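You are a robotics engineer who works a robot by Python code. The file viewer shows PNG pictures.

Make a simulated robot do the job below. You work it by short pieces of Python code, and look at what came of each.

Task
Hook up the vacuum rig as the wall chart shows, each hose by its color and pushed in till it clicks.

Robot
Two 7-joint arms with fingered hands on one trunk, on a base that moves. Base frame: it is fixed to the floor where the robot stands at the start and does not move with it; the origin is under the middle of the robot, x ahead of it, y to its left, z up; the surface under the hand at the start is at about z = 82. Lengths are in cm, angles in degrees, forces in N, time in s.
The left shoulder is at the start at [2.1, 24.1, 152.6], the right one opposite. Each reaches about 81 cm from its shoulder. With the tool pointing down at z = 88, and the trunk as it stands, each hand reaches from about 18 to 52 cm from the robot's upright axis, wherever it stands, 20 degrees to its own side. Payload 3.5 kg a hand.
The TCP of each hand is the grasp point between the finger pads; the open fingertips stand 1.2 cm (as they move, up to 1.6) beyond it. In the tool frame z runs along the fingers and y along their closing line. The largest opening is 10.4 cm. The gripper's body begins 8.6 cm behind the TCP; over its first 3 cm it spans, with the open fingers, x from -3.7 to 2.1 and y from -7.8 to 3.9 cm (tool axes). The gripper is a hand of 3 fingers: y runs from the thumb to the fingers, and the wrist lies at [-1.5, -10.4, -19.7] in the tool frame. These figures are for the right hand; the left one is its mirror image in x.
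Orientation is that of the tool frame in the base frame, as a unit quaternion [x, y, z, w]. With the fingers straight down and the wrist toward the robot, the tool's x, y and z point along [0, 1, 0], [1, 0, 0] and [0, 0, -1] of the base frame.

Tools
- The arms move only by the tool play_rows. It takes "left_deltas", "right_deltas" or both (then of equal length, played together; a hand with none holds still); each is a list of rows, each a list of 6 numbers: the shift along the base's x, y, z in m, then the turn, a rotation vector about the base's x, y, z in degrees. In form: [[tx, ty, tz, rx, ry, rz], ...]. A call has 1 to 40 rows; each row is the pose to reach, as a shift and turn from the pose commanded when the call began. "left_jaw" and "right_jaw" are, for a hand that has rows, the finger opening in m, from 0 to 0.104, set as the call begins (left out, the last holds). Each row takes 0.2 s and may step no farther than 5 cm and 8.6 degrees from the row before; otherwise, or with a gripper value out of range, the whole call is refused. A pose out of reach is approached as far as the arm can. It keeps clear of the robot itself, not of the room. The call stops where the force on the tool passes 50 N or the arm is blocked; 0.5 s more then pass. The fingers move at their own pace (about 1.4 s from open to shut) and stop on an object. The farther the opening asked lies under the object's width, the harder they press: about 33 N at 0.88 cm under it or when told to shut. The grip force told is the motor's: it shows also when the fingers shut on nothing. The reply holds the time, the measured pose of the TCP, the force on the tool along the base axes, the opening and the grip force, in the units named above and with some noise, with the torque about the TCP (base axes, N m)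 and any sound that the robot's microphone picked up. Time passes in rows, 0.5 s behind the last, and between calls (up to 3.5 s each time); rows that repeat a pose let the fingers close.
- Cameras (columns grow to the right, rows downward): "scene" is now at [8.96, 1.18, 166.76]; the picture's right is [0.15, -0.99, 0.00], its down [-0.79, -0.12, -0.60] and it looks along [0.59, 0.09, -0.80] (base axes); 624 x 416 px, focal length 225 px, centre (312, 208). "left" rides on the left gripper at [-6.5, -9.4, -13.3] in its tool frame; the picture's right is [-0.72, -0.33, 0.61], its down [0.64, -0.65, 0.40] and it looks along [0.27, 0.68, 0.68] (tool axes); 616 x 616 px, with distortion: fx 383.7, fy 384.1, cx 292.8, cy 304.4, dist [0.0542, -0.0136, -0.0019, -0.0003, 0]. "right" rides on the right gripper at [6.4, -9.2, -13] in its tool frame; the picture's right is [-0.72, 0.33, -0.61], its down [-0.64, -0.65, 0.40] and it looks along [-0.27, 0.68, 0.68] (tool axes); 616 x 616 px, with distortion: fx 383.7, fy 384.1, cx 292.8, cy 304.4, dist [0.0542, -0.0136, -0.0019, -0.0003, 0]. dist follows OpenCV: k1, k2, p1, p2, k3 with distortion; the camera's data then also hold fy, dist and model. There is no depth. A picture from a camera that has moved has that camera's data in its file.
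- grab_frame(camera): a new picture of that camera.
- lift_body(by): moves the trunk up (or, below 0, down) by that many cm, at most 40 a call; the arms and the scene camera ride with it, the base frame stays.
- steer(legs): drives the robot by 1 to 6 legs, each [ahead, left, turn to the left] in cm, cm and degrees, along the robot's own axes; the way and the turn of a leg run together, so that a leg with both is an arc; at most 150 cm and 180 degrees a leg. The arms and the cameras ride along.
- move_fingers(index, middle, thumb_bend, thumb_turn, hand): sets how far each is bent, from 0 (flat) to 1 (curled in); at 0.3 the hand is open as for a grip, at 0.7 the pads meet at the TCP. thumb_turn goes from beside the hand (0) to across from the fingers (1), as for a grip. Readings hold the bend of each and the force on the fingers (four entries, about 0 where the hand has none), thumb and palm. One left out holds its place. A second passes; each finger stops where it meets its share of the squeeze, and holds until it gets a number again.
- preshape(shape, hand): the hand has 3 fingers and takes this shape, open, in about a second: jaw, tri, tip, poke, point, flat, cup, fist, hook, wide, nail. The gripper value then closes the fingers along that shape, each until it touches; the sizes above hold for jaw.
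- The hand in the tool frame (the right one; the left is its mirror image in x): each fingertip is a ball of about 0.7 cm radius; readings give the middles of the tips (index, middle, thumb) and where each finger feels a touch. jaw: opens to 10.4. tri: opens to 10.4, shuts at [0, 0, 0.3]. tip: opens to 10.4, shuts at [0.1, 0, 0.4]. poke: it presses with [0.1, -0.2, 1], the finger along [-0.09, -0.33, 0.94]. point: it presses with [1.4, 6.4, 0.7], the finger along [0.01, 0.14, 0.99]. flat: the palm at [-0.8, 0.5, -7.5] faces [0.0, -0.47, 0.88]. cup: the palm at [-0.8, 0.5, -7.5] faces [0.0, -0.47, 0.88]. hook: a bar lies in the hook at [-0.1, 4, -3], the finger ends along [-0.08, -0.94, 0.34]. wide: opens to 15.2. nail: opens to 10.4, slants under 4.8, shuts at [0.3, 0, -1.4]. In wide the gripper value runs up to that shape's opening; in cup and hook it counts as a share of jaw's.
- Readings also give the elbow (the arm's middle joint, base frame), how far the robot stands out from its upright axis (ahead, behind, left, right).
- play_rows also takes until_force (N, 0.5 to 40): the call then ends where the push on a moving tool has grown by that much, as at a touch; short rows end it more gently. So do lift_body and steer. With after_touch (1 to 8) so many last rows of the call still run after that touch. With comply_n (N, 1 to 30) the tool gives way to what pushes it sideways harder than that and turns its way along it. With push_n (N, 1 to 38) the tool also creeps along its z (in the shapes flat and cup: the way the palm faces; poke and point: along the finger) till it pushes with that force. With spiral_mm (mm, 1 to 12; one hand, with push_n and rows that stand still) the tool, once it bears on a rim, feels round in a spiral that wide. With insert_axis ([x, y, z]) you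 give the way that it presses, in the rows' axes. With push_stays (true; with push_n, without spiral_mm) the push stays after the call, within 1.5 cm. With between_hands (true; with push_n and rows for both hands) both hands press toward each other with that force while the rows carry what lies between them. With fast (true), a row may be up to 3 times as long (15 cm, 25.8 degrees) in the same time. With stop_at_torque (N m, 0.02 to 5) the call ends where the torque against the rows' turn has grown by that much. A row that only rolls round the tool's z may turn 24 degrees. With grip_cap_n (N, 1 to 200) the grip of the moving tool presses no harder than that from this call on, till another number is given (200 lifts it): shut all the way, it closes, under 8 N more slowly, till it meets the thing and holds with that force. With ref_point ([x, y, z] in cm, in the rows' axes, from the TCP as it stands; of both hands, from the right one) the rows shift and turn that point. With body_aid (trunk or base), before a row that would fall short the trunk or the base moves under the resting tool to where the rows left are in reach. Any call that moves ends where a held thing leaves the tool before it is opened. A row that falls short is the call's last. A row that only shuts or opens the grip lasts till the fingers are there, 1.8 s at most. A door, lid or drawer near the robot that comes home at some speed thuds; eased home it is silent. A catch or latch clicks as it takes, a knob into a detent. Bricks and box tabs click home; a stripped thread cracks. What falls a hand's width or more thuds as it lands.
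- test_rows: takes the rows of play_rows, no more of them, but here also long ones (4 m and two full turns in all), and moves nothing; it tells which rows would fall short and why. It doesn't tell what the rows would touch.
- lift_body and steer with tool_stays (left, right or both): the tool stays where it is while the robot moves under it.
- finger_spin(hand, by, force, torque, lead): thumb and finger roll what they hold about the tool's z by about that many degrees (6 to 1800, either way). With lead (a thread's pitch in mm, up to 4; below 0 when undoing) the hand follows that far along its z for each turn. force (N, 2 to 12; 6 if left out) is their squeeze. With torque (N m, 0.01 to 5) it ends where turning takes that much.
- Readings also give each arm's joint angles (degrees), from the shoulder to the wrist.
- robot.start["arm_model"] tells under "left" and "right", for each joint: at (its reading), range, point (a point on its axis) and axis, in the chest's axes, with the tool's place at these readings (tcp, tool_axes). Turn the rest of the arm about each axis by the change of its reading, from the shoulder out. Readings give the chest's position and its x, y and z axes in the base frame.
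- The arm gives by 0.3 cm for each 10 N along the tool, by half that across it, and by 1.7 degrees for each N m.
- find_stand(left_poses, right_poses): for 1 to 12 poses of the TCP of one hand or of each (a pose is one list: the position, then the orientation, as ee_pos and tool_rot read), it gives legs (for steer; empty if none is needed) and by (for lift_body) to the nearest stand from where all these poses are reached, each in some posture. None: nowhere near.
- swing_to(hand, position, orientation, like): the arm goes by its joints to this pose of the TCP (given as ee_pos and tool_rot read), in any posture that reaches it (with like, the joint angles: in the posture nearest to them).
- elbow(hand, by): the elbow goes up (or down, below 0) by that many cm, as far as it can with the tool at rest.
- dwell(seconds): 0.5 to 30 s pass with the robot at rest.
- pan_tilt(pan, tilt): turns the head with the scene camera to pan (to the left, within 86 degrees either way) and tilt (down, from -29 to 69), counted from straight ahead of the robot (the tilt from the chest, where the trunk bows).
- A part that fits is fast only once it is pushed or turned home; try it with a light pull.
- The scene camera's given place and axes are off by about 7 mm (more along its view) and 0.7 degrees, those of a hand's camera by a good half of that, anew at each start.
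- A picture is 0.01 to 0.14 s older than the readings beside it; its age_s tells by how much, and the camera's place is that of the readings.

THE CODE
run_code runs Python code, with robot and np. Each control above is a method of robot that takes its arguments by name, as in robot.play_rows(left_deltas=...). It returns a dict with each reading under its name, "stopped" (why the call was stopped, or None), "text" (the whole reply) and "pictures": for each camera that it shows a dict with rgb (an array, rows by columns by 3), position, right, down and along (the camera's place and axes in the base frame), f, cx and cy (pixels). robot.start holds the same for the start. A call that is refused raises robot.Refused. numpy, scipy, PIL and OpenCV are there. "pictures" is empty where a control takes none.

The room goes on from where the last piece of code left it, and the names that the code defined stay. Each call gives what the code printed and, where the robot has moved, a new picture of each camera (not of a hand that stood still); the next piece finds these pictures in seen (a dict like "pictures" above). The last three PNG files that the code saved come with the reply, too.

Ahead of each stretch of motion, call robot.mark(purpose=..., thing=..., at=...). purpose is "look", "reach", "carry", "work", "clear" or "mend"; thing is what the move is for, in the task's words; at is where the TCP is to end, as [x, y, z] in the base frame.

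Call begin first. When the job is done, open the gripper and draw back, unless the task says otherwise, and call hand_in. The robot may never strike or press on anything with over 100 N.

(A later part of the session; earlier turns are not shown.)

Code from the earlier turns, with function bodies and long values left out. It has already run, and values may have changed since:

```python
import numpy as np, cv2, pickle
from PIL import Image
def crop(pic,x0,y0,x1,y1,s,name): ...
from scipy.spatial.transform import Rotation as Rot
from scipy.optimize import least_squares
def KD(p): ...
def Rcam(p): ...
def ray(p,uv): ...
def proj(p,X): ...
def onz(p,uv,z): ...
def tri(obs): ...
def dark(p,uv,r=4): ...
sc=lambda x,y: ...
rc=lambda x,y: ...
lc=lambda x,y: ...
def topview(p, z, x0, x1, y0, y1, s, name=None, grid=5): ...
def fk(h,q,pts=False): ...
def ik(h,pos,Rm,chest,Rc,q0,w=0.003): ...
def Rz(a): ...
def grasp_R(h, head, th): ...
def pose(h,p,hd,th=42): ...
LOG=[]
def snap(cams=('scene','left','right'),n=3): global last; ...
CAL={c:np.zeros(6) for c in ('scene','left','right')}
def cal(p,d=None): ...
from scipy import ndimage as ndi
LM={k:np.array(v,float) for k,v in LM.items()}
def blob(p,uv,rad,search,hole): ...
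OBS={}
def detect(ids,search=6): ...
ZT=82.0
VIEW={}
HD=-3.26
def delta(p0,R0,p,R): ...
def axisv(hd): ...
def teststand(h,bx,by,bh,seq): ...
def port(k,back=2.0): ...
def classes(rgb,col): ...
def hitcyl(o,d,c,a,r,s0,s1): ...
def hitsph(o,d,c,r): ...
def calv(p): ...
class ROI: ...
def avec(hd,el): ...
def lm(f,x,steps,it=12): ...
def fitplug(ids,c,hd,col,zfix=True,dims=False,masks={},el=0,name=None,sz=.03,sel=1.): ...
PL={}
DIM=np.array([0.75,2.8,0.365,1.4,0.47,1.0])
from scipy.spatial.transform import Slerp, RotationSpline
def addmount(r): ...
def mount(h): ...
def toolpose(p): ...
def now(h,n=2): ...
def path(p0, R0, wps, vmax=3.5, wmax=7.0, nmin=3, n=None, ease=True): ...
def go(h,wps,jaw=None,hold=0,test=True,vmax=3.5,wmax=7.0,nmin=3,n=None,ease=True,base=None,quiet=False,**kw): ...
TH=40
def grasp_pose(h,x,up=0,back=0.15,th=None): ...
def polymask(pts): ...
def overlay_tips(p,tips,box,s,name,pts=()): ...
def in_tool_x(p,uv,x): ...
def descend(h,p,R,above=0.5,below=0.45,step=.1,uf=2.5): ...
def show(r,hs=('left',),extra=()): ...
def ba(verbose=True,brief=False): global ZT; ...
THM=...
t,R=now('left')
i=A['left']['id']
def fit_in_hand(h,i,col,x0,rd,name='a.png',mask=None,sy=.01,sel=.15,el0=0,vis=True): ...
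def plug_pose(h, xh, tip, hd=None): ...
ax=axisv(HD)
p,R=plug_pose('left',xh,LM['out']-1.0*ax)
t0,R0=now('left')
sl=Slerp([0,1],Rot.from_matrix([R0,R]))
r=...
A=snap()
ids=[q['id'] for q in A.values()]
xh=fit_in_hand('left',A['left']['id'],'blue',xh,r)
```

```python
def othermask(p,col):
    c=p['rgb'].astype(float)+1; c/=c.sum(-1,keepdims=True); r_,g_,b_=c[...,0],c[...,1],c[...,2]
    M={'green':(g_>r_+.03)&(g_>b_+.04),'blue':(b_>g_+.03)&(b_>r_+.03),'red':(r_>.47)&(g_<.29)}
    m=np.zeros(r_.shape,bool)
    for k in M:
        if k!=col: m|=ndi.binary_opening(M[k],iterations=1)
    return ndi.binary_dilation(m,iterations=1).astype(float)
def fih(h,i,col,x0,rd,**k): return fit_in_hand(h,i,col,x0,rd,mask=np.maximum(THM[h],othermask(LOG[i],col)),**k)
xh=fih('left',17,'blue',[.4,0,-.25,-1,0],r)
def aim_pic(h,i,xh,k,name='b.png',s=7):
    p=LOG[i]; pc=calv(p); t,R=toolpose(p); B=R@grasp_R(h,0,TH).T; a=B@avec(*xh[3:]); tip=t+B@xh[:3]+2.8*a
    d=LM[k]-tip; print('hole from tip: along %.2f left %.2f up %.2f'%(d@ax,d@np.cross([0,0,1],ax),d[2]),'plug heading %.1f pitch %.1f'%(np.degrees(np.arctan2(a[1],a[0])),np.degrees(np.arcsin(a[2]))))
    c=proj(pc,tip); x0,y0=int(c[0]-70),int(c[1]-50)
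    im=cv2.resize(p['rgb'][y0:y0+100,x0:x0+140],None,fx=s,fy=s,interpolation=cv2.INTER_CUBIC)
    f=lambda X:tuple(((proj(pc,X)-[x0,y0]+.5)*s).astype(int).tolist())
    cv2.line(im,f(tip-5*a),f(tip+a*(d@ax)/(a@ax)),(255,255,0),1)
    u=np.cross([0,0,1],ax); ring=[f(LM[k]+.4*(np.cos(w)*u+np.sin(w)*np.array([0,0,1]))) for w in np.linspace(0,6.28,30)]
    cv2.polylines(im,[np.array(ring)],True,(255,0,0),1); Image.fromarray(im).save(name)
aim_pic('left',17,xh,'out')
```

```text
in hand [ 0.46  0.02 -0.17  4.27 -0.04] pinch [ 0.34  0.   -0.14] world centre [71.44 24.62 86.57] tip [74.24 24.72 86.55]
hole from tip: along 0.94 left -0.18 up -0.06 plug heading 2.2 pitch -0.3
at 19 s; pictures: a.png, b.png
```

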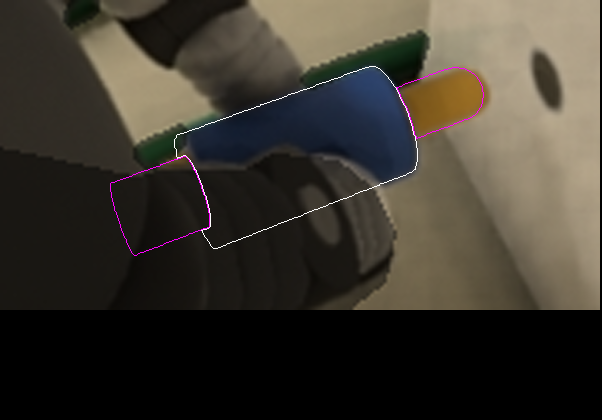

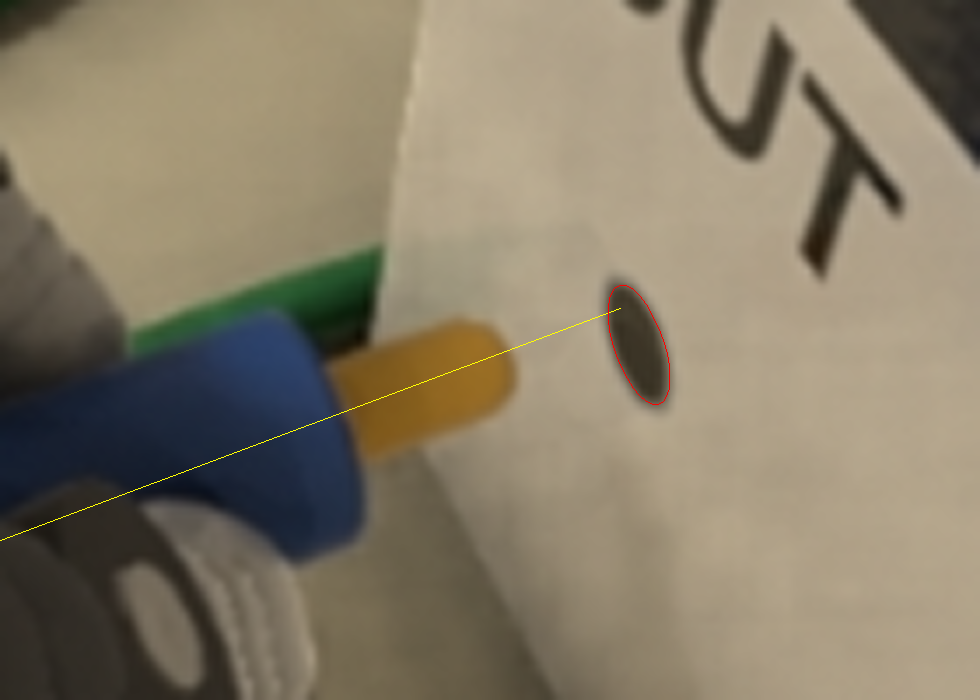

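```python
r15={'left_fingertips':[[-0.12, 1.17, 0.4], [0.84, -0.15, -5.77], [-0.03, -1.22, 0.29]]}
ims=[]
for i,rd in ((15,r15),(17,r)):
    for sy in (.01,1):
        x=fih('left',i,'blue',[.4,0,-.25,-1,0],rd,sel=30,sy=sy); ims.append(np.array(Image.open('a.png'))[:330])
Image.fromarray(np.vstack([np.hstack(ims[:2]),np.hstack(ims[2:])])).save('a.png')
Image.fromarray(np.vstack([cv2.resize(LOG[i]['rgb'][345:420,260:390],None,fx=8,fy=8,interpolation=cv2.INTER_CUBIC) for i in (15,17)])).save('b.png')
```

```text
in hand [ 0.37  0.03 -0.22 -1.39  0.54] pinch [ 0.28  0.   -0.22] world centre [64.28 -8.23 86.98] tip [ 66.32 -10.14  87.  ]
in hand [ 0.56  0.36 -0.71 -3.65  3.46] pinch [ 0.28  0.   -0.22] world centre [64.64 -8.1  86.49] tip [ 66.6  -10.09  86.65]
in hand [ 0.46  0.02 -0.17  4.71 -0.77] pinch [ 0.34  0.   -0.14] world centre [71.45 24.62 86.56] tip [74.24 24.75 86.52]
in hand [ 0.7   0.43 -0.8   2.37  2.47] pinch [ 0.34  0.   -0.14] world centre [71.71 25.02 85.94] tip [74.5  25.03 86.05]
at 19 s; pictures: a.png, b.png
```

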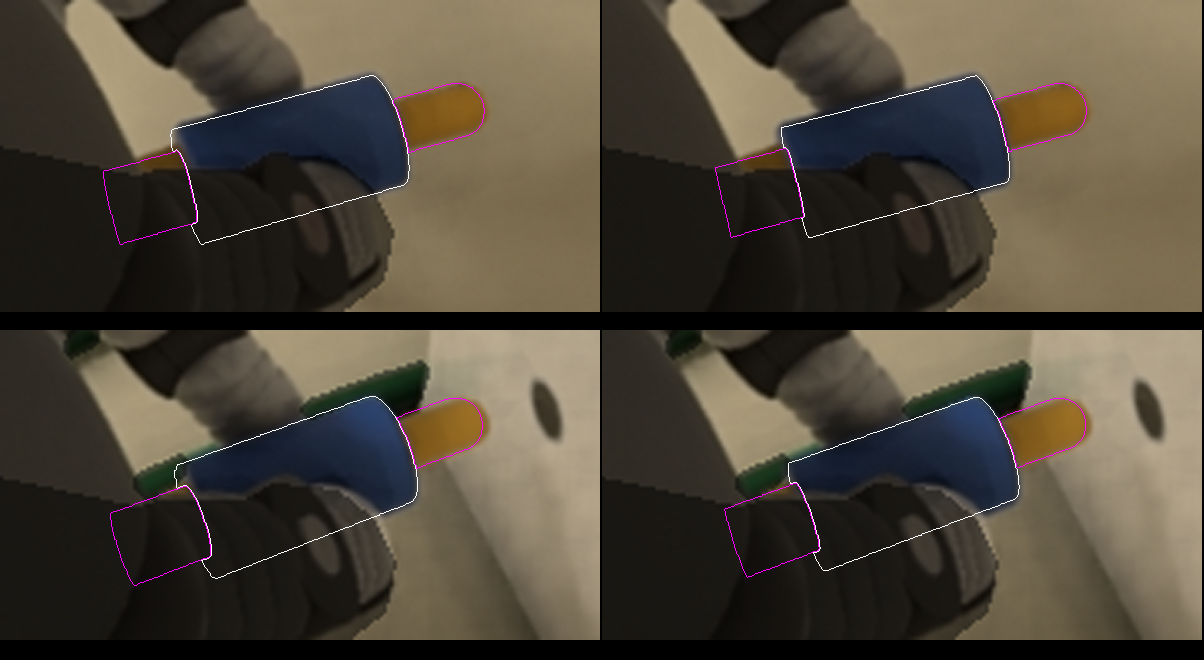

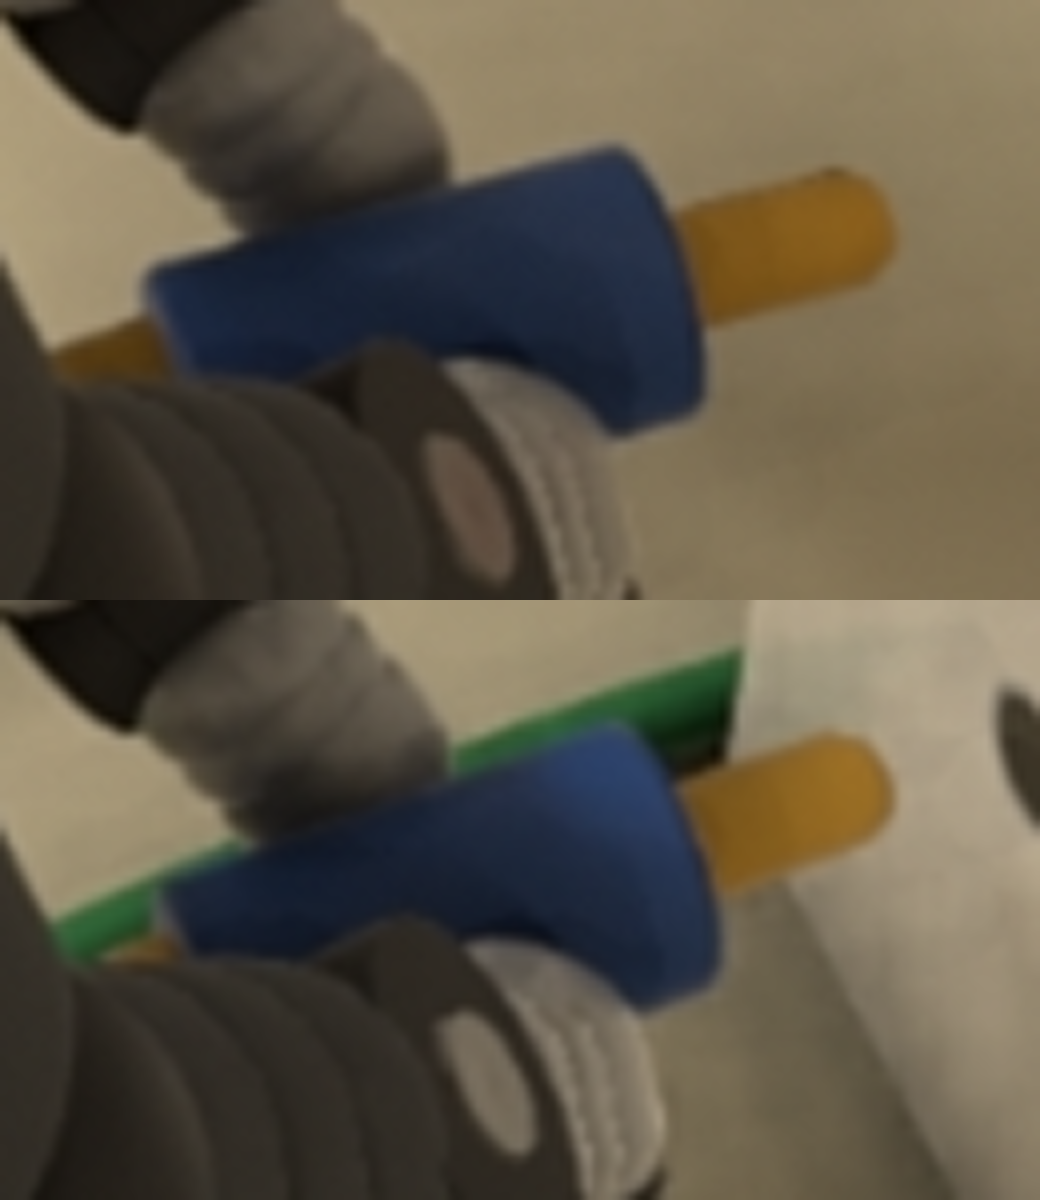

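```python
def contour_pts(o,c,a,D):
    R,L,rt,Lt,rf,Lf=D; v=o-c; vp=v-(v@a)*a; dist=np.linalg.norm(vp); e1=vp/dist; e2=np.cross(a,e1); P=[];N=[];T=[]
    def side(r,ss,tag):
        cs=r/dist; sn=np.sqrt(1-cs*cs)
        for sg in (1,-1):
            n=cs*e1+sg*sn*e2
            for s in ss: P.append(c+a*s+r*n);N.append(a);T.append(tag)
    side(R,np.linspace(-L/2+.2,L/2-.2,14),0); side(rt,np.linspace(L/2+.3,L/2+Lt-rt,6),1); side(rf,np.linspace(-L/2-Lf+.15,-L/2-.25,4),2)
    for s,tag in ((L/2,3),(-L/2,4)):
        for w in np.radians(np.linspace(-70,70,13)):
            P.append(c+a*s+R*(np.cos(w)*e1+np.sin(w)*e2));N.append(-np.sin(w)*e1+np.cos(w)*e2);T.append(tag)
    cc=c+a*(L/2+Lt-rt); vv=(o-cc)/np.linalg.norm(o-cc); f1=a-(a@vv)*vv; f1/=np.linalg.norm(f1); f2=np.cross(vv,f1)
    for w in np.radians(np.linspace(-75,75,9)):
        P.append(cc+rt*(np.cos(w)*f1+np.sin(w)*f2));N.append(-np.sin(w)*f1+np.cos(w)*f2);T.append(5)
    return np.array(P),np.array(N),np.array(T)
def edges(p,c,a,D,mask,rng):
    pc=calv(p); P,Tn,T=contour_pts(pc['position'],c,a,D); uv=proj(pc,P); t=proj(pc,P+.02*Tn)-uv; t/=np.linalg.norm(t,axis=1,keepdims=True); n=np.c_[-t[:,1],t[:,0]]
    s=np.arange(-rng,rng+.01,.125); img=p.setdefault('sm',cv2.GaussianBlur(p['rgb'].astype(np.float32),(0,0),.5))
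    prof=0
    for dt in (-.7,0,.7):
        q=uv[:,None]+s[None,:,None]*n[:,None]+dt*t[:,None]
        prof=prof+cv2.remap(img,q[...,0].astype(np.float32),q[...,1].astype(np.float32),cv2.INTER_CUBIC)/3
    g=np.linalg.norm(ndi.gaussian_filter1d(prof,3,axis=1,order=1,mode='nearest'),axis=2)*8
    j=g.argmax(1); ok=(j>1)&(j<len(s)-2)&(g.max(1)>7)
    ui=np.clip(uv.round().astype(int),0,[p['rgb'].shape[1]-1,p['rgb'].shape[0]-1]); ok&=(uv>3).all(1)&(uv<np.array(p['rgb'].shape[1::-1])-4).all(1)
    if mask is not None: ok&=~ndi.binary_dilation(mask>0,iterations=2)[ui[:,1],ui[:,0]]
    return uv+s[j][:,None]*n,n,ok
def edgefit(views,topose,x0,prior,D=None,dims=False,name=None,skip=()):
    D=DIM if D is None else D; x=np.r_[x0,D] if dims else np.array(x0,float); k=len(x0)
    for rng in (4,2.5,2,2):
        E=[edges(p,*topose(x[:k],p),x[k:] if dims else D,m,rng) for p,m in views]
        def f(x):
            r=[]
            for (p,m),(e,n,ok) in zip(views,E):
                pc=calv(p); P,_,T=contour_pts(pc['position'],*topose(x[:k],p),x[k:] if dims else D)
                d=((proj(pc,P)-e)*n).sum(1)[ok&~np.isin(T,skip)]/.3; r.append(np.sign(d)*np.sqrt(2*np.log1p(d*d/2)))
            return np.concatenate(r+[prior(x[:k])]+([(x[k:]-D)/.1] if dims else []))
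        s=least_squares(f,x,diff_step=None); x=s.x
    sd=np.sqrt(np.diag(np.linalg.inv(s.jac.T@s.jac))); ims=[]
    for (p,m),(e,n,ok) in zip(views,E):
        pc=calv(p); uv=proj(pc,contour_pts(pc['position'],*topose(x[:k],p),x[k:] if dims else D)[0]); c0=uv.mean(0); w=int(max(np.ptp(uv,axis=0))*.5+10); z=520/(2*w)
        o=(c0-w).astype(int); im=cv2.resize(np.array(Image.fromarray(p['rgb']).crop((o[0],o[1],o[0]+2*w,o[1]+2*w))),(520,520),interpolation=cv2.INTER_CUBIC)
        for u,ee,okk in zip(uv,e,ok):
            cv2.circle(im,tuple(((u-o+.5)*z).astype(int).tolist()),2,(255,255,255),-1)
            if okk: cv2.circle(im,tuple(((ee-o+.5)*z).astype(int).tolist()),2,(255,0,255),-1)
        ims.append(im)
    im=np.hstack(ims)
    if name: Image.fromarray(im).save(name)
    return x,sd,im,np.sqrt(np.mean(s.fun**2))*.3
wp=lambda x,p:(x[:3],avec(x[3],x[4]))
tabprior=lambda x:[(x[2]-82.75)/.02,x[4]/.2]
ims=[]
for n,ids in (('b2',[8,11,13]),('g2',[4]),('g1',[4]),('r2',[5])):
    x,sd,im,rms=edgefit([(LOG[i],None) for i in ids],wp,PL[n],tabprior,dims=True); print(n,x,sd,round(rms,2)); ims.append(im)
Image.fromarray(np.vstack([ims[0],np.hstack(ims[1:])])).save('a.png')
```

```text
b2 [ 61.98 -12.42  82.74 -41.47   0.08   0.78   2.87   0.34   1.47   0.47   1.  ] [0.01 0.   0.02 0.08 0.19 0.   0.01 0.   0.01 0.   0.1 ] 0.41
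g2 [ 49.37  27.46  82.75 182.62   0.     0.78   2.77   0.34   1.43   0.5    1.  ] [0.02 0.01 0.02 0.17 0.2  0.   0.02 0.01 0.02 0.01 0.1 ] 0.23
g1 [ 49.15  31.31  82.75 182.01   0.01   0.78   2.76   0.34   1.41   0.66   1.  ] [0.02 0.01 0.02 0.2  0.2  0.   0.02 0.01 0.02 0.02 0.1 ] 0.28
r2 [ 50.   -14.05  82.75 -92.99   0.04   0.78   2.8    0.36   1.47   0.13   1.  ] [0.01 0.01 0.02 0.25 0.2  0.01 0.01 0.01 0.02 0.01 0.1 ] 0.24
at 19 s; pictures: a.png
```

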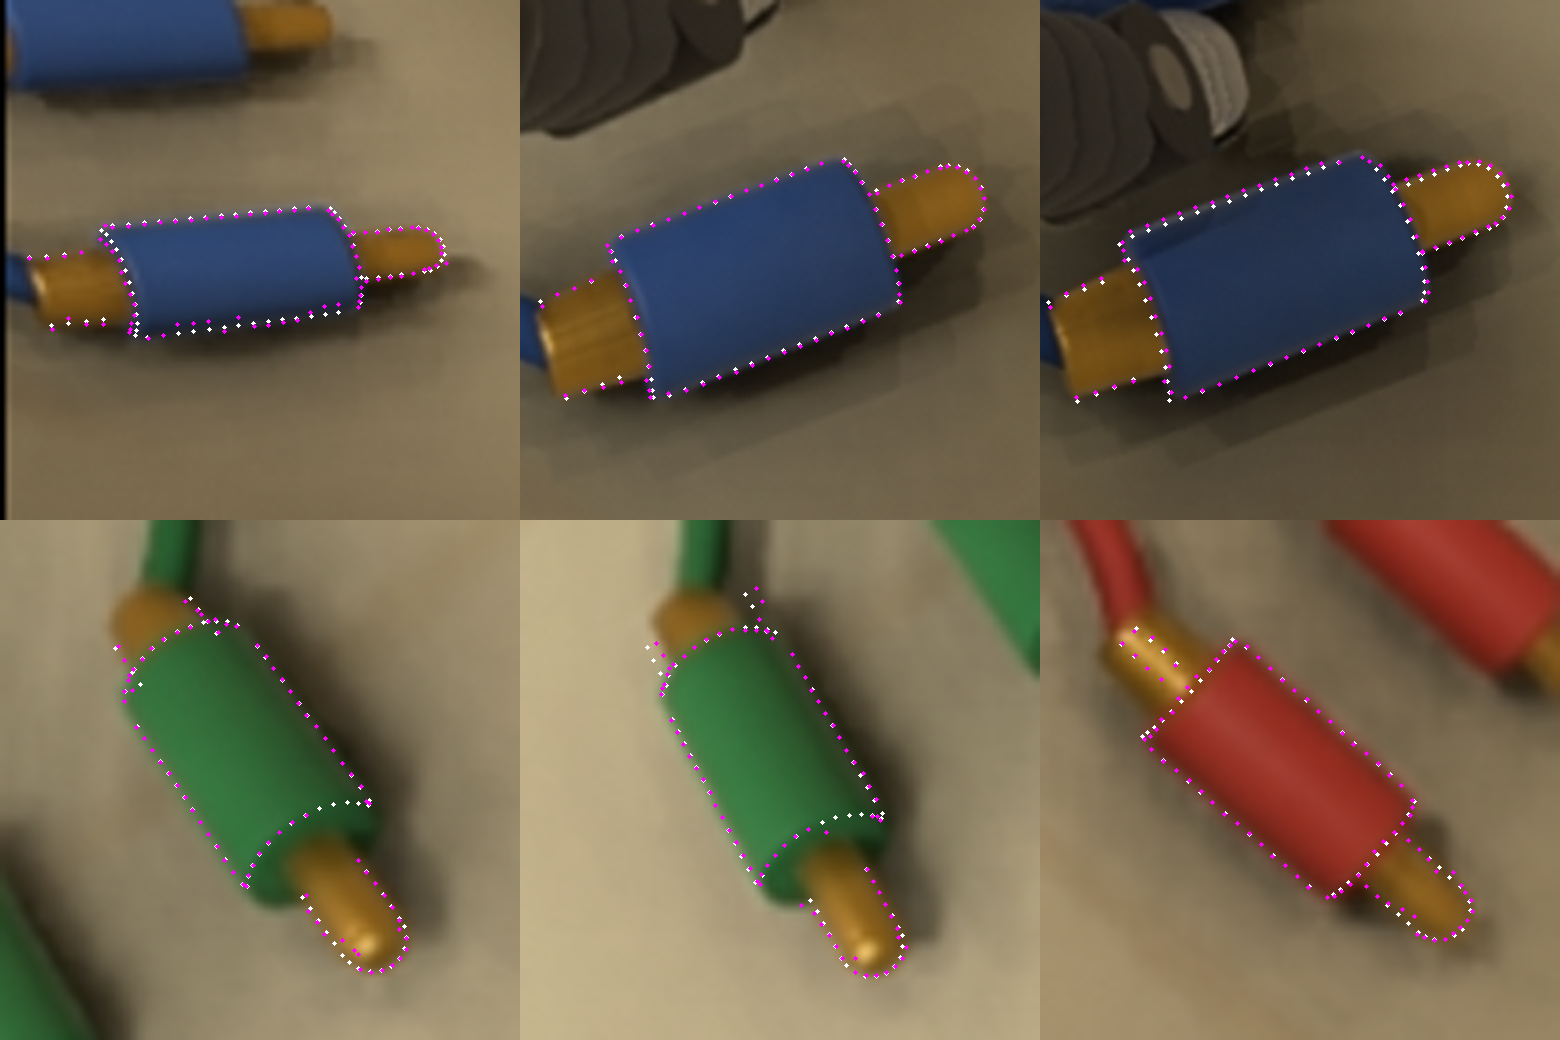

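```python
DIM=np.array([0.785,2.82,0.345,1.45,0.48,1.0])
def hand_fit(h,i,x0,rd,sy=.04,sel=30,name='a.png',mask=None,yoff=0.02,pr=True):
    Rg=grasp_R(h,0,TH)
    def tp(x,p):
        t,R=toolpose(LOG[i]); B=R@Rg.T; return t+B@x[:3],B@avec(x[3],x[4])
    tips=rd[h+'_fingertips']; mid=Rg@((np.array(tips[0])+np.array(tips[2]))/2)+[0,yoff if h=='left' else -yoff,0]
    def prior(x):
        a=avec(x[3],x[4]); q=x[:3]+a*((mid-x[:3])@a); return [(q[1]-mid[1])/sy,x[4]/sel]
    x,sd,im,rms=edgefit([(LOG[i],THM[h] if mask is None else mask)],tp,x0,prior,name=name,skip=(2,))
    c,a=tp(x,None)
    if pr: print(i,'in hand',x,'+-',sd,'rms %.2f'%rms,'pinch',mid,'centre',c,'tip',c+2.86*a)
    return x,im
THM['left']=polymask([(200,380),(266,394),(272,393),(298,393),(306,386),(326,388),(337,397),(343,410),(340,425),(320,440),(200,490)])
r14={'left_fingertips':[[-0.16, 1.24, 0.26], [0.91, -0.41, -4.95], [-0.07, -1.14, 0.32]]}
ims=[]
for sy in (.02,1):
  for i,rd in ((14,r14),(15,r15),(17,r)):
    x,im=hand_fit('left',i,[.42,0.03,-.25,0,0],rd,sy=sy); ims.append(im[100:420])
Image.fromarray(np.vstack([np.hstack(ims[:3]),np.hstack(ims[3:])])).save('a.png')
```

```text
14 in hand [ 0.43  0.09 -0.29  0.63 -0.38] +- [0.01 0.02 0.03 0.25 0.34] rms 0.31 pinch [ 0.27  0.07 -0.15] centre [64.7  -9.25 82.76] tip [ 66.86 -11.13  82.74]
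15 in hand [ 0.33  0.02 -0.18 -1.4   0.25] +- [0.01 0.02 0.03 0.24 0.32] rms 0.25 pinch [ 0.28 -0.01 -0.22] centre [64.24 -8.21 87.02] tip [ 66.33 -10.16  87.02]
17 in hand [ 0.41  0.02 -0.11  2.77  0.21] +- [0.01 0.02 0.03 0.27 0.37] rms 0.39 pinch [ 0.34 -0.01 -0.14] centre [71.4  24.62 86.62] tip [74.26 24.66 86.62]
14 in hand [ 0.51  0.23 -0.5  -0.57  0.93] +- [0.02 0.03 0.05 0.37 0.5 ] rms 0.27 pinch [ 0.27  0.07 -0.15] centre [64.85 -9.2  82.56] tip [ 66.97 -11.12  82.6 ]
15 in hand [ 0.44  0.2  -0.46 -2.53  1.55] +- [0.02 0.03 0.05 0.33 0.44] rms 0.21 pinch [ 0.28 -0.01 -0.22] centre [64.45 -8.14 86.74] tip [ 66.49 -10.14  86.81]
17 in hand [ 0.58  0.28 -0.54  1.75  2.49] +- [0.02 0.04 0.05 0.34 0.46] rms 0.31 pinch [ 0.34 -0.01 -0.14] centre [71.58 24.87 86.19] tip [74.44 24.85 86.3 ]
at 19 s; pictures: a.png
```

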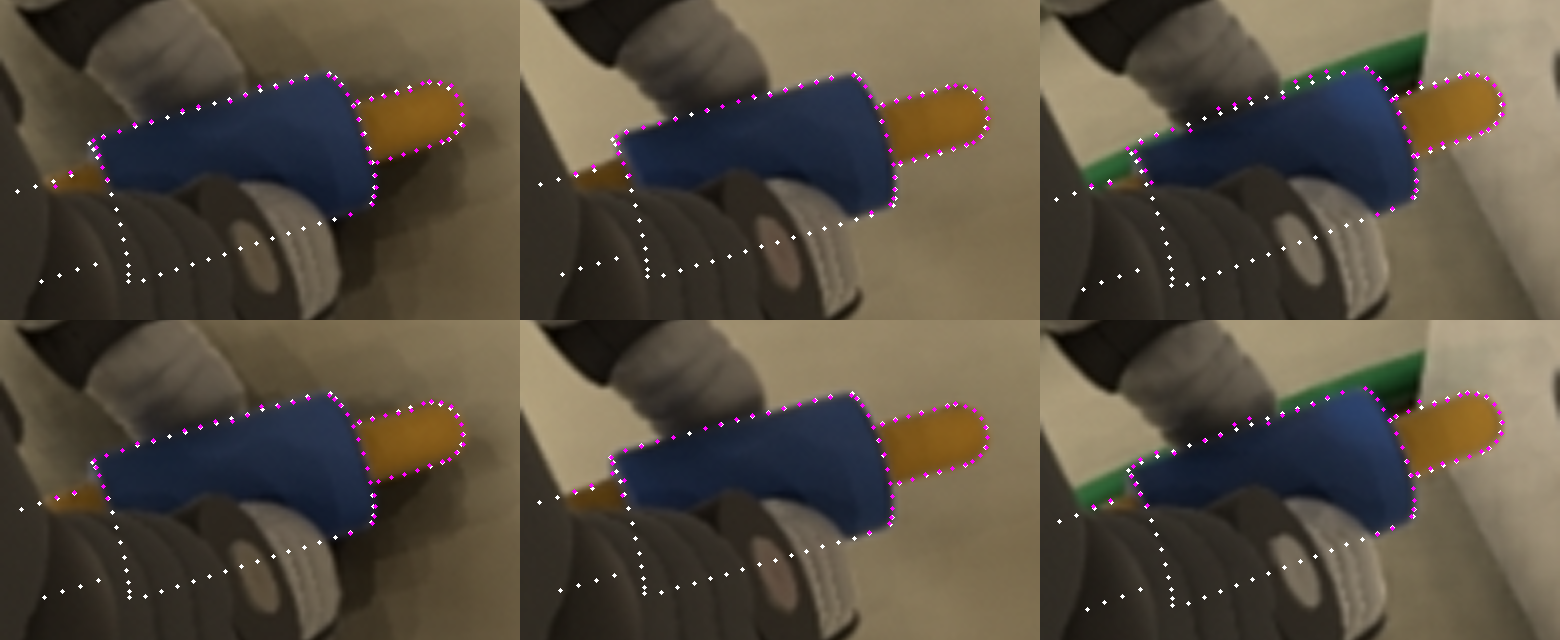

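```python
xh,im=hand_fit('left',17,[.42,0.03,-.25,0,0],r,sy=.02)
TIPL=2.86
def plug_pose(h,xh,tip,hd=None):
    hd=HD if hd is None else hd
    Rg=grasp_R(h,0,TH); Q=Rz(xh[3])@Rot.from_euler('y',-xh[4],degrees=True).as_matrix()
    B=Rz(hd)@Q.T
    return np.array(tip)-B@(xh[:3]+TIPL*avec(xh[3],xh[4])),B@Rg
def report(h,i,xh,k):
    t,R=toolpose(LOG[i]); B=R@grasp_R(h,0,TH).T; a=B@avec(*xh[3:]); d=t+B@xh[:3]+TIPL*a-LM[k]
    print('tip vs hole: depth %.2f left %.2f up %.2f'%(d@ax,d@np.cross([0,0,1],ax),d[2]),'yaw %.1f pitch %.1f'%(np.degrees(np.arctan2(a[1],a[0]))-HD,np.degrees(np.arcsin(a[2]))))
def insert(h,xh,k,uf=10,depth=2.1,step=.15,start=-.35):
    p0,R0=now(h,3); p,R=plug_pose(h,xh,LM[k]+start*ax)
    ps=path(p0,R0,[(p,R)],vmax=.5,wmax=2.5,nmin=2,ease=False)
    ps+=[(p+ax*step*(j+1),R) for j in range(int(round((depth-start)/step)))]
    r=robot.play_rows(**{h+'_deltas':[delta(p0,R0,a,b) for a,b in ps]},until_force=uf); addmount(r); print(len(ps),'rows'); show(r,(h,)); return r
robot.mark(purpose='work',thing='blue hose',at=list(plug_pose('left',xh,LM['out']+1.45*ax)[0]))
r=insert('left',xh,'out',uf=10)
A=snap(('left',)); i=A['left']['id']
crop(A['left'],250,300,450,460,5,'b.png')
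report('left',i,xh,'out')
```

```text
17 in hand [ 0.41  0.02 -0.11  2.77  0.21] +- [0.01 0.02 0.03 0.27 0.37] rms 0.39 pinch [ 0.34 -0.01 -0.14] centre [71.4  24.62 86.62] tip [74.26 24.66 86.62]
18 rows
t 22.3 stopped stopped in row 14 (left hand): the force on the tool changed by as much as was asked; the commanded pose now lies on the row's line, as far along as the tool got
  left ee_pos=[72.62, 24.88, 86.75] ft_force=[-4.0, 0.6, 2.0] moment=[-0.03, -0.05, 0.0] grip_width=1.03 grasp_force=33.2 fingertips=[[-0.17, 1.19, 0.31], [0.94, -0.29, -5.84], [0.04, -1.05, 0.24]] touch=[[0.02, 0.78, 0.42], None, [0.14, -0.71, 0.28]] finger forces=[27.3, 0.1, 0.0, 0.0, 28.8, 0.0] joint angles=[9.2, 24.9, -14.7, 98.7, -24.7, -80.7, 128.5] elbow=[32.77, 28.36, 100.32]
snap {'left': 19}
tip vs hole: depth 0.65 left 0.10 up 0.20 yaw 0.4 pitch 0.2
at 22 s; pictures: scene, left, a.png, b.png
```

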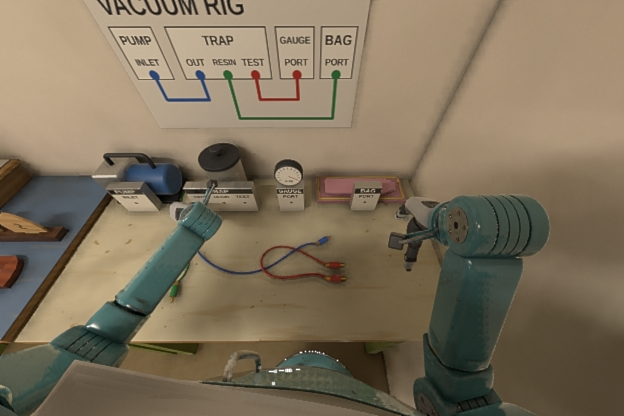

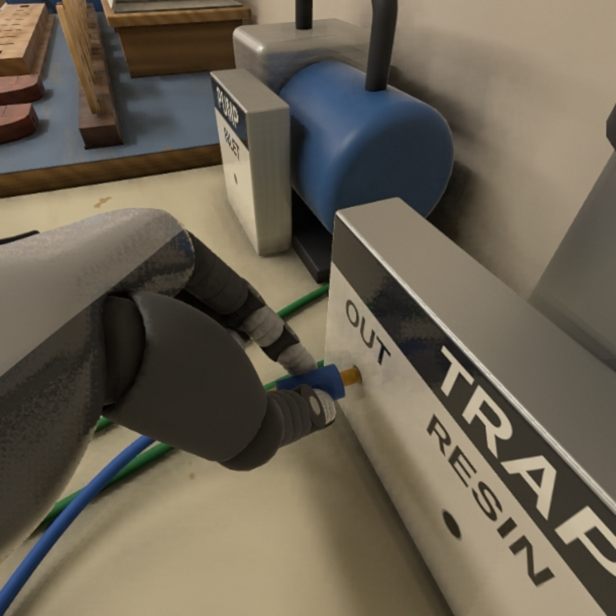

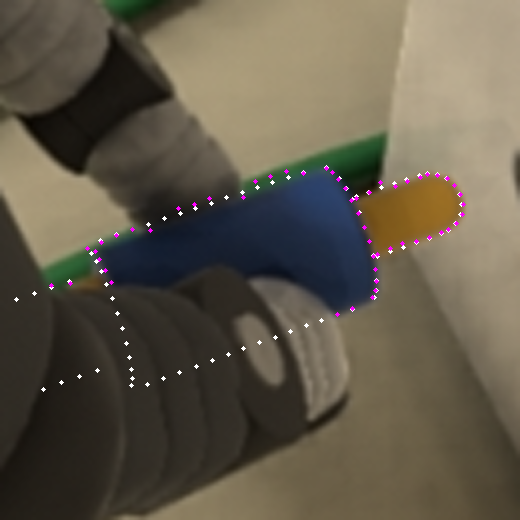

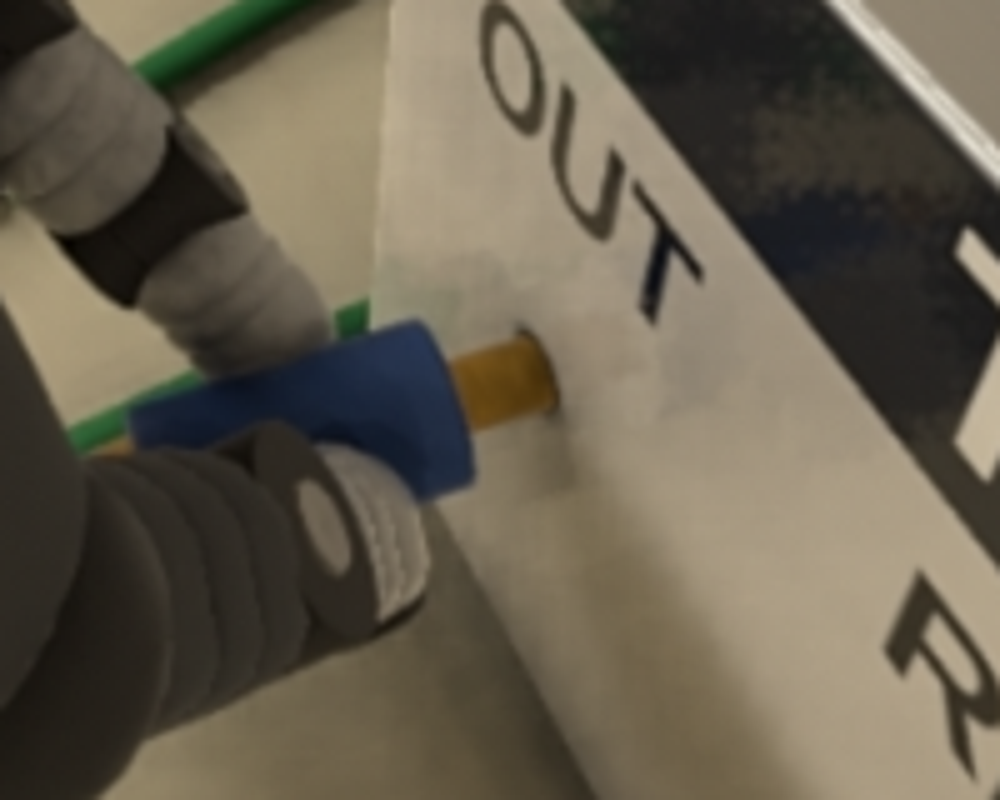

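```python
def facemask(h,i,k):
    pc=calv(LOG[i]); u=np.cross([0,0,1],ax)
    pts=proj(pc,[LM[k]+s*ax+.6*(np.cos(w)*u+np.sin(w)*np.array([0,0,1])) for s in(0.0,2.5) for w in np.linspace(0,6.28,16)])
    m=np.zeros((616,616),np.uint8); cv2.fillConvexPoly(m,cv2.convexHull(pts.astype(np.int32)),1); return np.maximum(m,THM[h])
x,im=hand_fit('left',19,[.25,0.03,-.25,0,0],r,sy=.02,mask=facemask('left',19,'out')); report('left',19,x,'out')
```

```text
19 in hand [ 0.22  0.11 -0.4   1.44 -0.15] +- [0.01 0.02 0.03 0.62 0.85] rms 0.35 pinch [ 0.23  0.09 -0.17] centre [72.79 24.8  86.4 ] tip [75.64 24.59 86.4 ]
tip vs hole: depth 0.46 left 0.13 up -0.10 yaw -0.9 pitch -0.2
at 22 s; pictures: a.png
```

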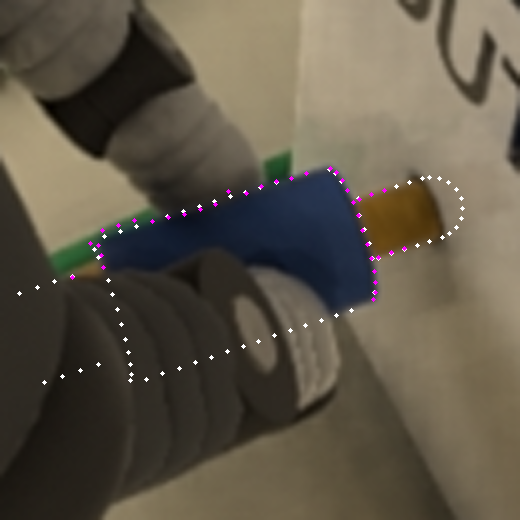

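```python
def push(h,dist,uf,step=.15,extra=np.zeros(3),**kw):
    n=int(round(abs(dist)/step)); rows=[[*((ax*dist+extra)*(j+1)/n/100).tolist(),0,0,0] for j in range(n)]
    r=robot.play_rows(**{h+'_deltas':rows},until_force=uf,**kw); addmount(r); show(r,(h,)); return r
r=push('left',2.1,22,extra=np.array([0,-.05,-.1]))
A=snap(('left',)); i=A['left']['id']
crop(A['left'],250,300,450,460,5,'b.png')
x,im=hand_fit('left',i,x,r,sy=.02,mask=facemask('left',i,'out')); report('left',i,x,'out')
```

```text
t 25.1 stopped stopped in row 12 (left hand): the force on the tool changed by as much as was asked; the commanded pose now lies on the row's line, as far along as the tool got
  left ee_pos=[73.18, 24.67, 86.91] ft_force=[-8.6, -0.8, 6.6] moment=[-0.03, 0.02, 0.1] grip_width=1.05 grasp_force=32.9 fingertips=[[-0.09, 1.1, 0.25], [0.94, -0.29, -5.84], [0.29, -1.02, 0.22]] touch=[[-0.02, 0.81, 0.43], None, [0.42, -0.57, 0.11]] finger forces=[29.2, 0.0, 0.2, 0.1, 31.4, 0.1] joint angles=[10.3, 24.3, -14.4, 97.7, -24.5, -80.5, 127.6] elbow=[33.2, 27.85, 100.3]
snap {'left': 20}
20 in hand [  0.32   0.11  -0.45   9.34 -11.98] +- [0.02 0.02 0.03 0.76 0.92] rms 0.35 pinch [ 0.07  0.06 -0.24] centre [73.33 24.68 86.38] tip [76.11 24.86 85.77]
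tip vs hole: depth 0.92 left 0.42 up -0.73 yaw 6.9 pitch -12.2
at 25 s; pictures: scene, left, b.png, a.png
```

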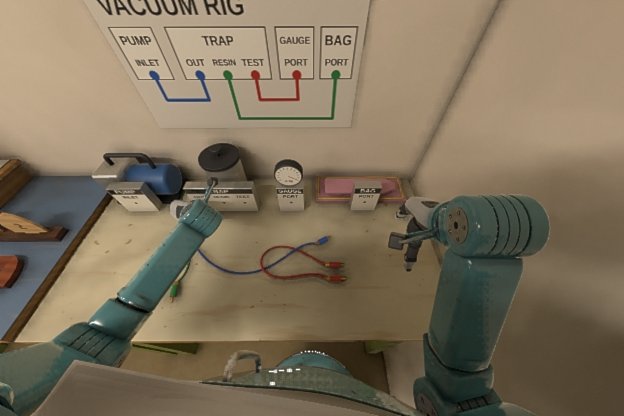

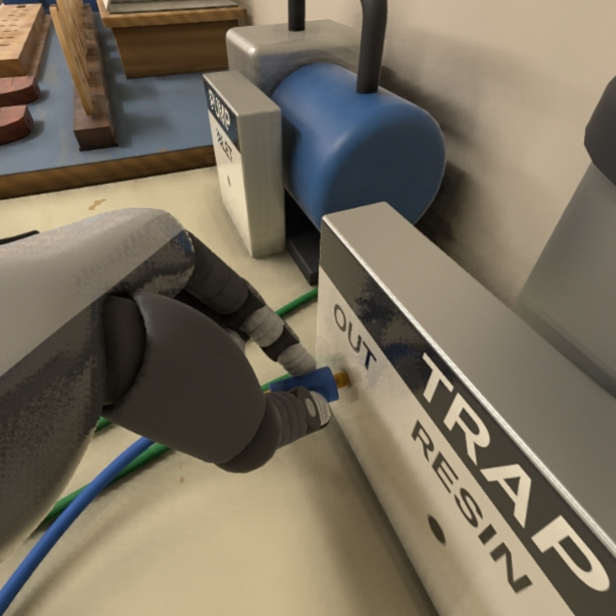

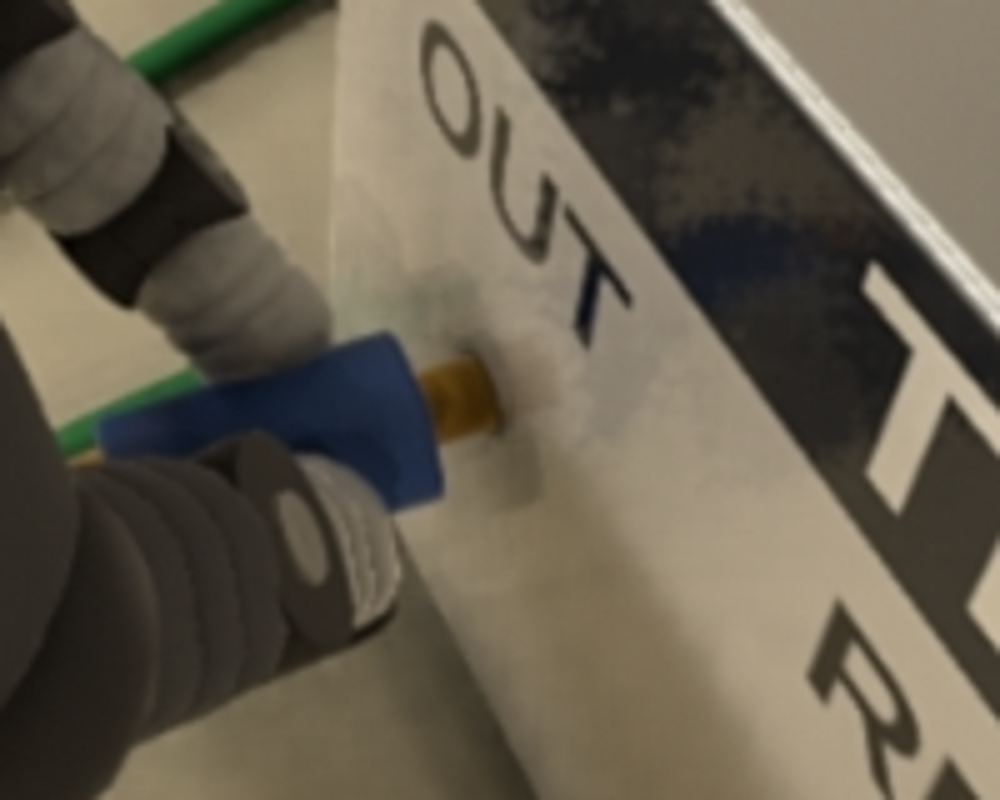

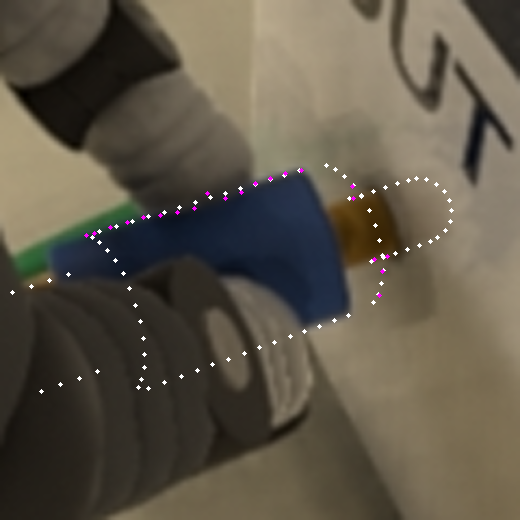

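```python
x,im=hand_fit('left',20,[-.05,0.08,-.5,1,0],r,sy=.02,mask=facemask('left',20,'out')); report('left',20,x,'out')
r=robot.play_rows(left_deltas=[[-.0005,0,.0015,0,0,0],[-.001,0,.0028,0,0,0]]+[[-.001,0,.0028,0,0,0]]*2); show(r)
A=snap(('left',)); i=A['left']['id']
x,im=hand_fit('left',i,x,r,sy=.02,mask=facemask('left',i,'out'),name='b.png'); report('left',i,x,'out')
```

```text
20 in hand [-0.07  0.08 -0.41 -1.41  3.69] +- [0.02 0.02 0.03 0.95 1.4 ] rms 0.40 pinch [ 0.07  0.06 -0.24] centre [72.94 24.69 86.42] tip [75.77 24.34 86.59]
tip vs hole: depth 0.61 left -0.12 up 0.09 yaw -3.9 pitch 3.4
t 26.1 stopped None
  left ee_pos=[73.02, 24.77, 86.98] ft_force=[-6.8, -0.5, 3.4] moment=[-0.01, 0.04, 0.08] grip_width=1.05 grasp_force=32.9 fingertips=[[-0.09, 1.1, 0.25], [0.94, -0.29, -5.84], [0.32, -1.02, 0.03]] touch=[[-0.07, 0.77, 0.37], None, [0.41, -0.63, 0.29]] finger forces=[27.4, 0.1, 0.0, 0.0, 28.6, 0.0] joint angles=[10.1, 24.4, -14.3, 98.1, -24.4, -80.5, 127.4] elbow=[33.3, 28.34, 100.11]
snap {'left': 21}
21 in hand [-0.11  0.06 -0.31  0.44 -2.11] +- [0.01 0.02 0.03 0.76 1.01] rms 0.43 pinch [ 0.    0.06 -0.18] centre [72.85 24.71 86.61] tip [75.69 24.45 86.49]
tip vs hole: depth 0.52 left -0.02 up -0.00 yaw -2.1 pitch -2.3
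at 26 s; pictures: scene, a.png, b.png
```

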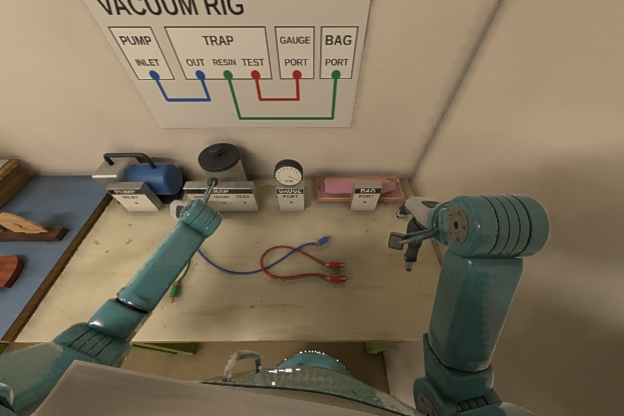

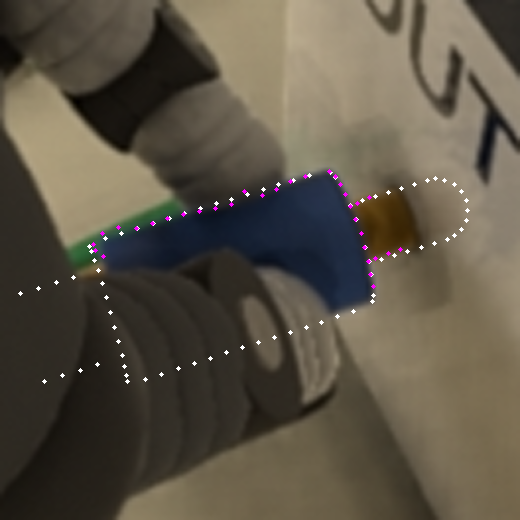

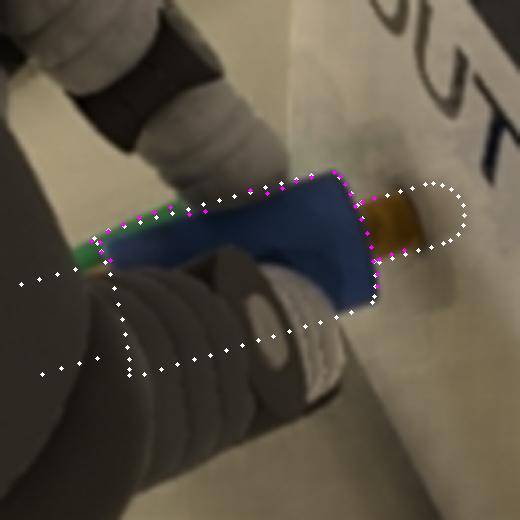

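```python
r=robot.play_rows(left_deltas=[[0,0,0,0,0,0]]*10,push_n=24,insert_axis=[float(v) for v in ax],comply_n=1.5); addmount(r); show(r)
A=snap(('left',)); i=A['left']['id']
crop(A['left'],230,300,430,460,5,'b.png')
x,im=hand_fit('left',i,x,r,sy=.02,mask=facemask('left',i,'out')); report('left',i,x,'out')
```

```text
t 28.4 stopped None
  left ee_pos=[73.79, 24.63, 87.67] ft_force=[-19.1, -0.5, 3.5] moment=[0.02, 0.19, 0.21] grip_width=1.0 grasp_force=33.5 fingertips=[[-0.08, 1.04, 0.32], [0.94, -0.29, -5.84], [0.67, -0.73, 0.01]] touch=[[0.35, 0.99, 0.93], None, [0.81, -0.44, 0.19]] finger forces=[25.8, 0.0, 0.0, 0.0, 26.4, 0.0] joint angles=[12.3, 23.9, -14.2, 96.9, -23.9, -81.6, 125.8] elbow=[33.89, 27.73, 100.29]
snap {'left': 22}
22 in hand [  0.15   0.28  -0.57  18.89 -13.3 ] +- [0.02 0.03 0.04 0.48 0.48] rms 0.37 pinch [-0.12  0.17 -0.32] centre [74.04 24.71 86.94] tip [76.74 25.35 86.24]
tip vs hole: depth 1.52 left 0.95 up -0.26 yaw 16.6 pitch -14.1
at 28 s; pictures: scene, left, b.png, a.png
```

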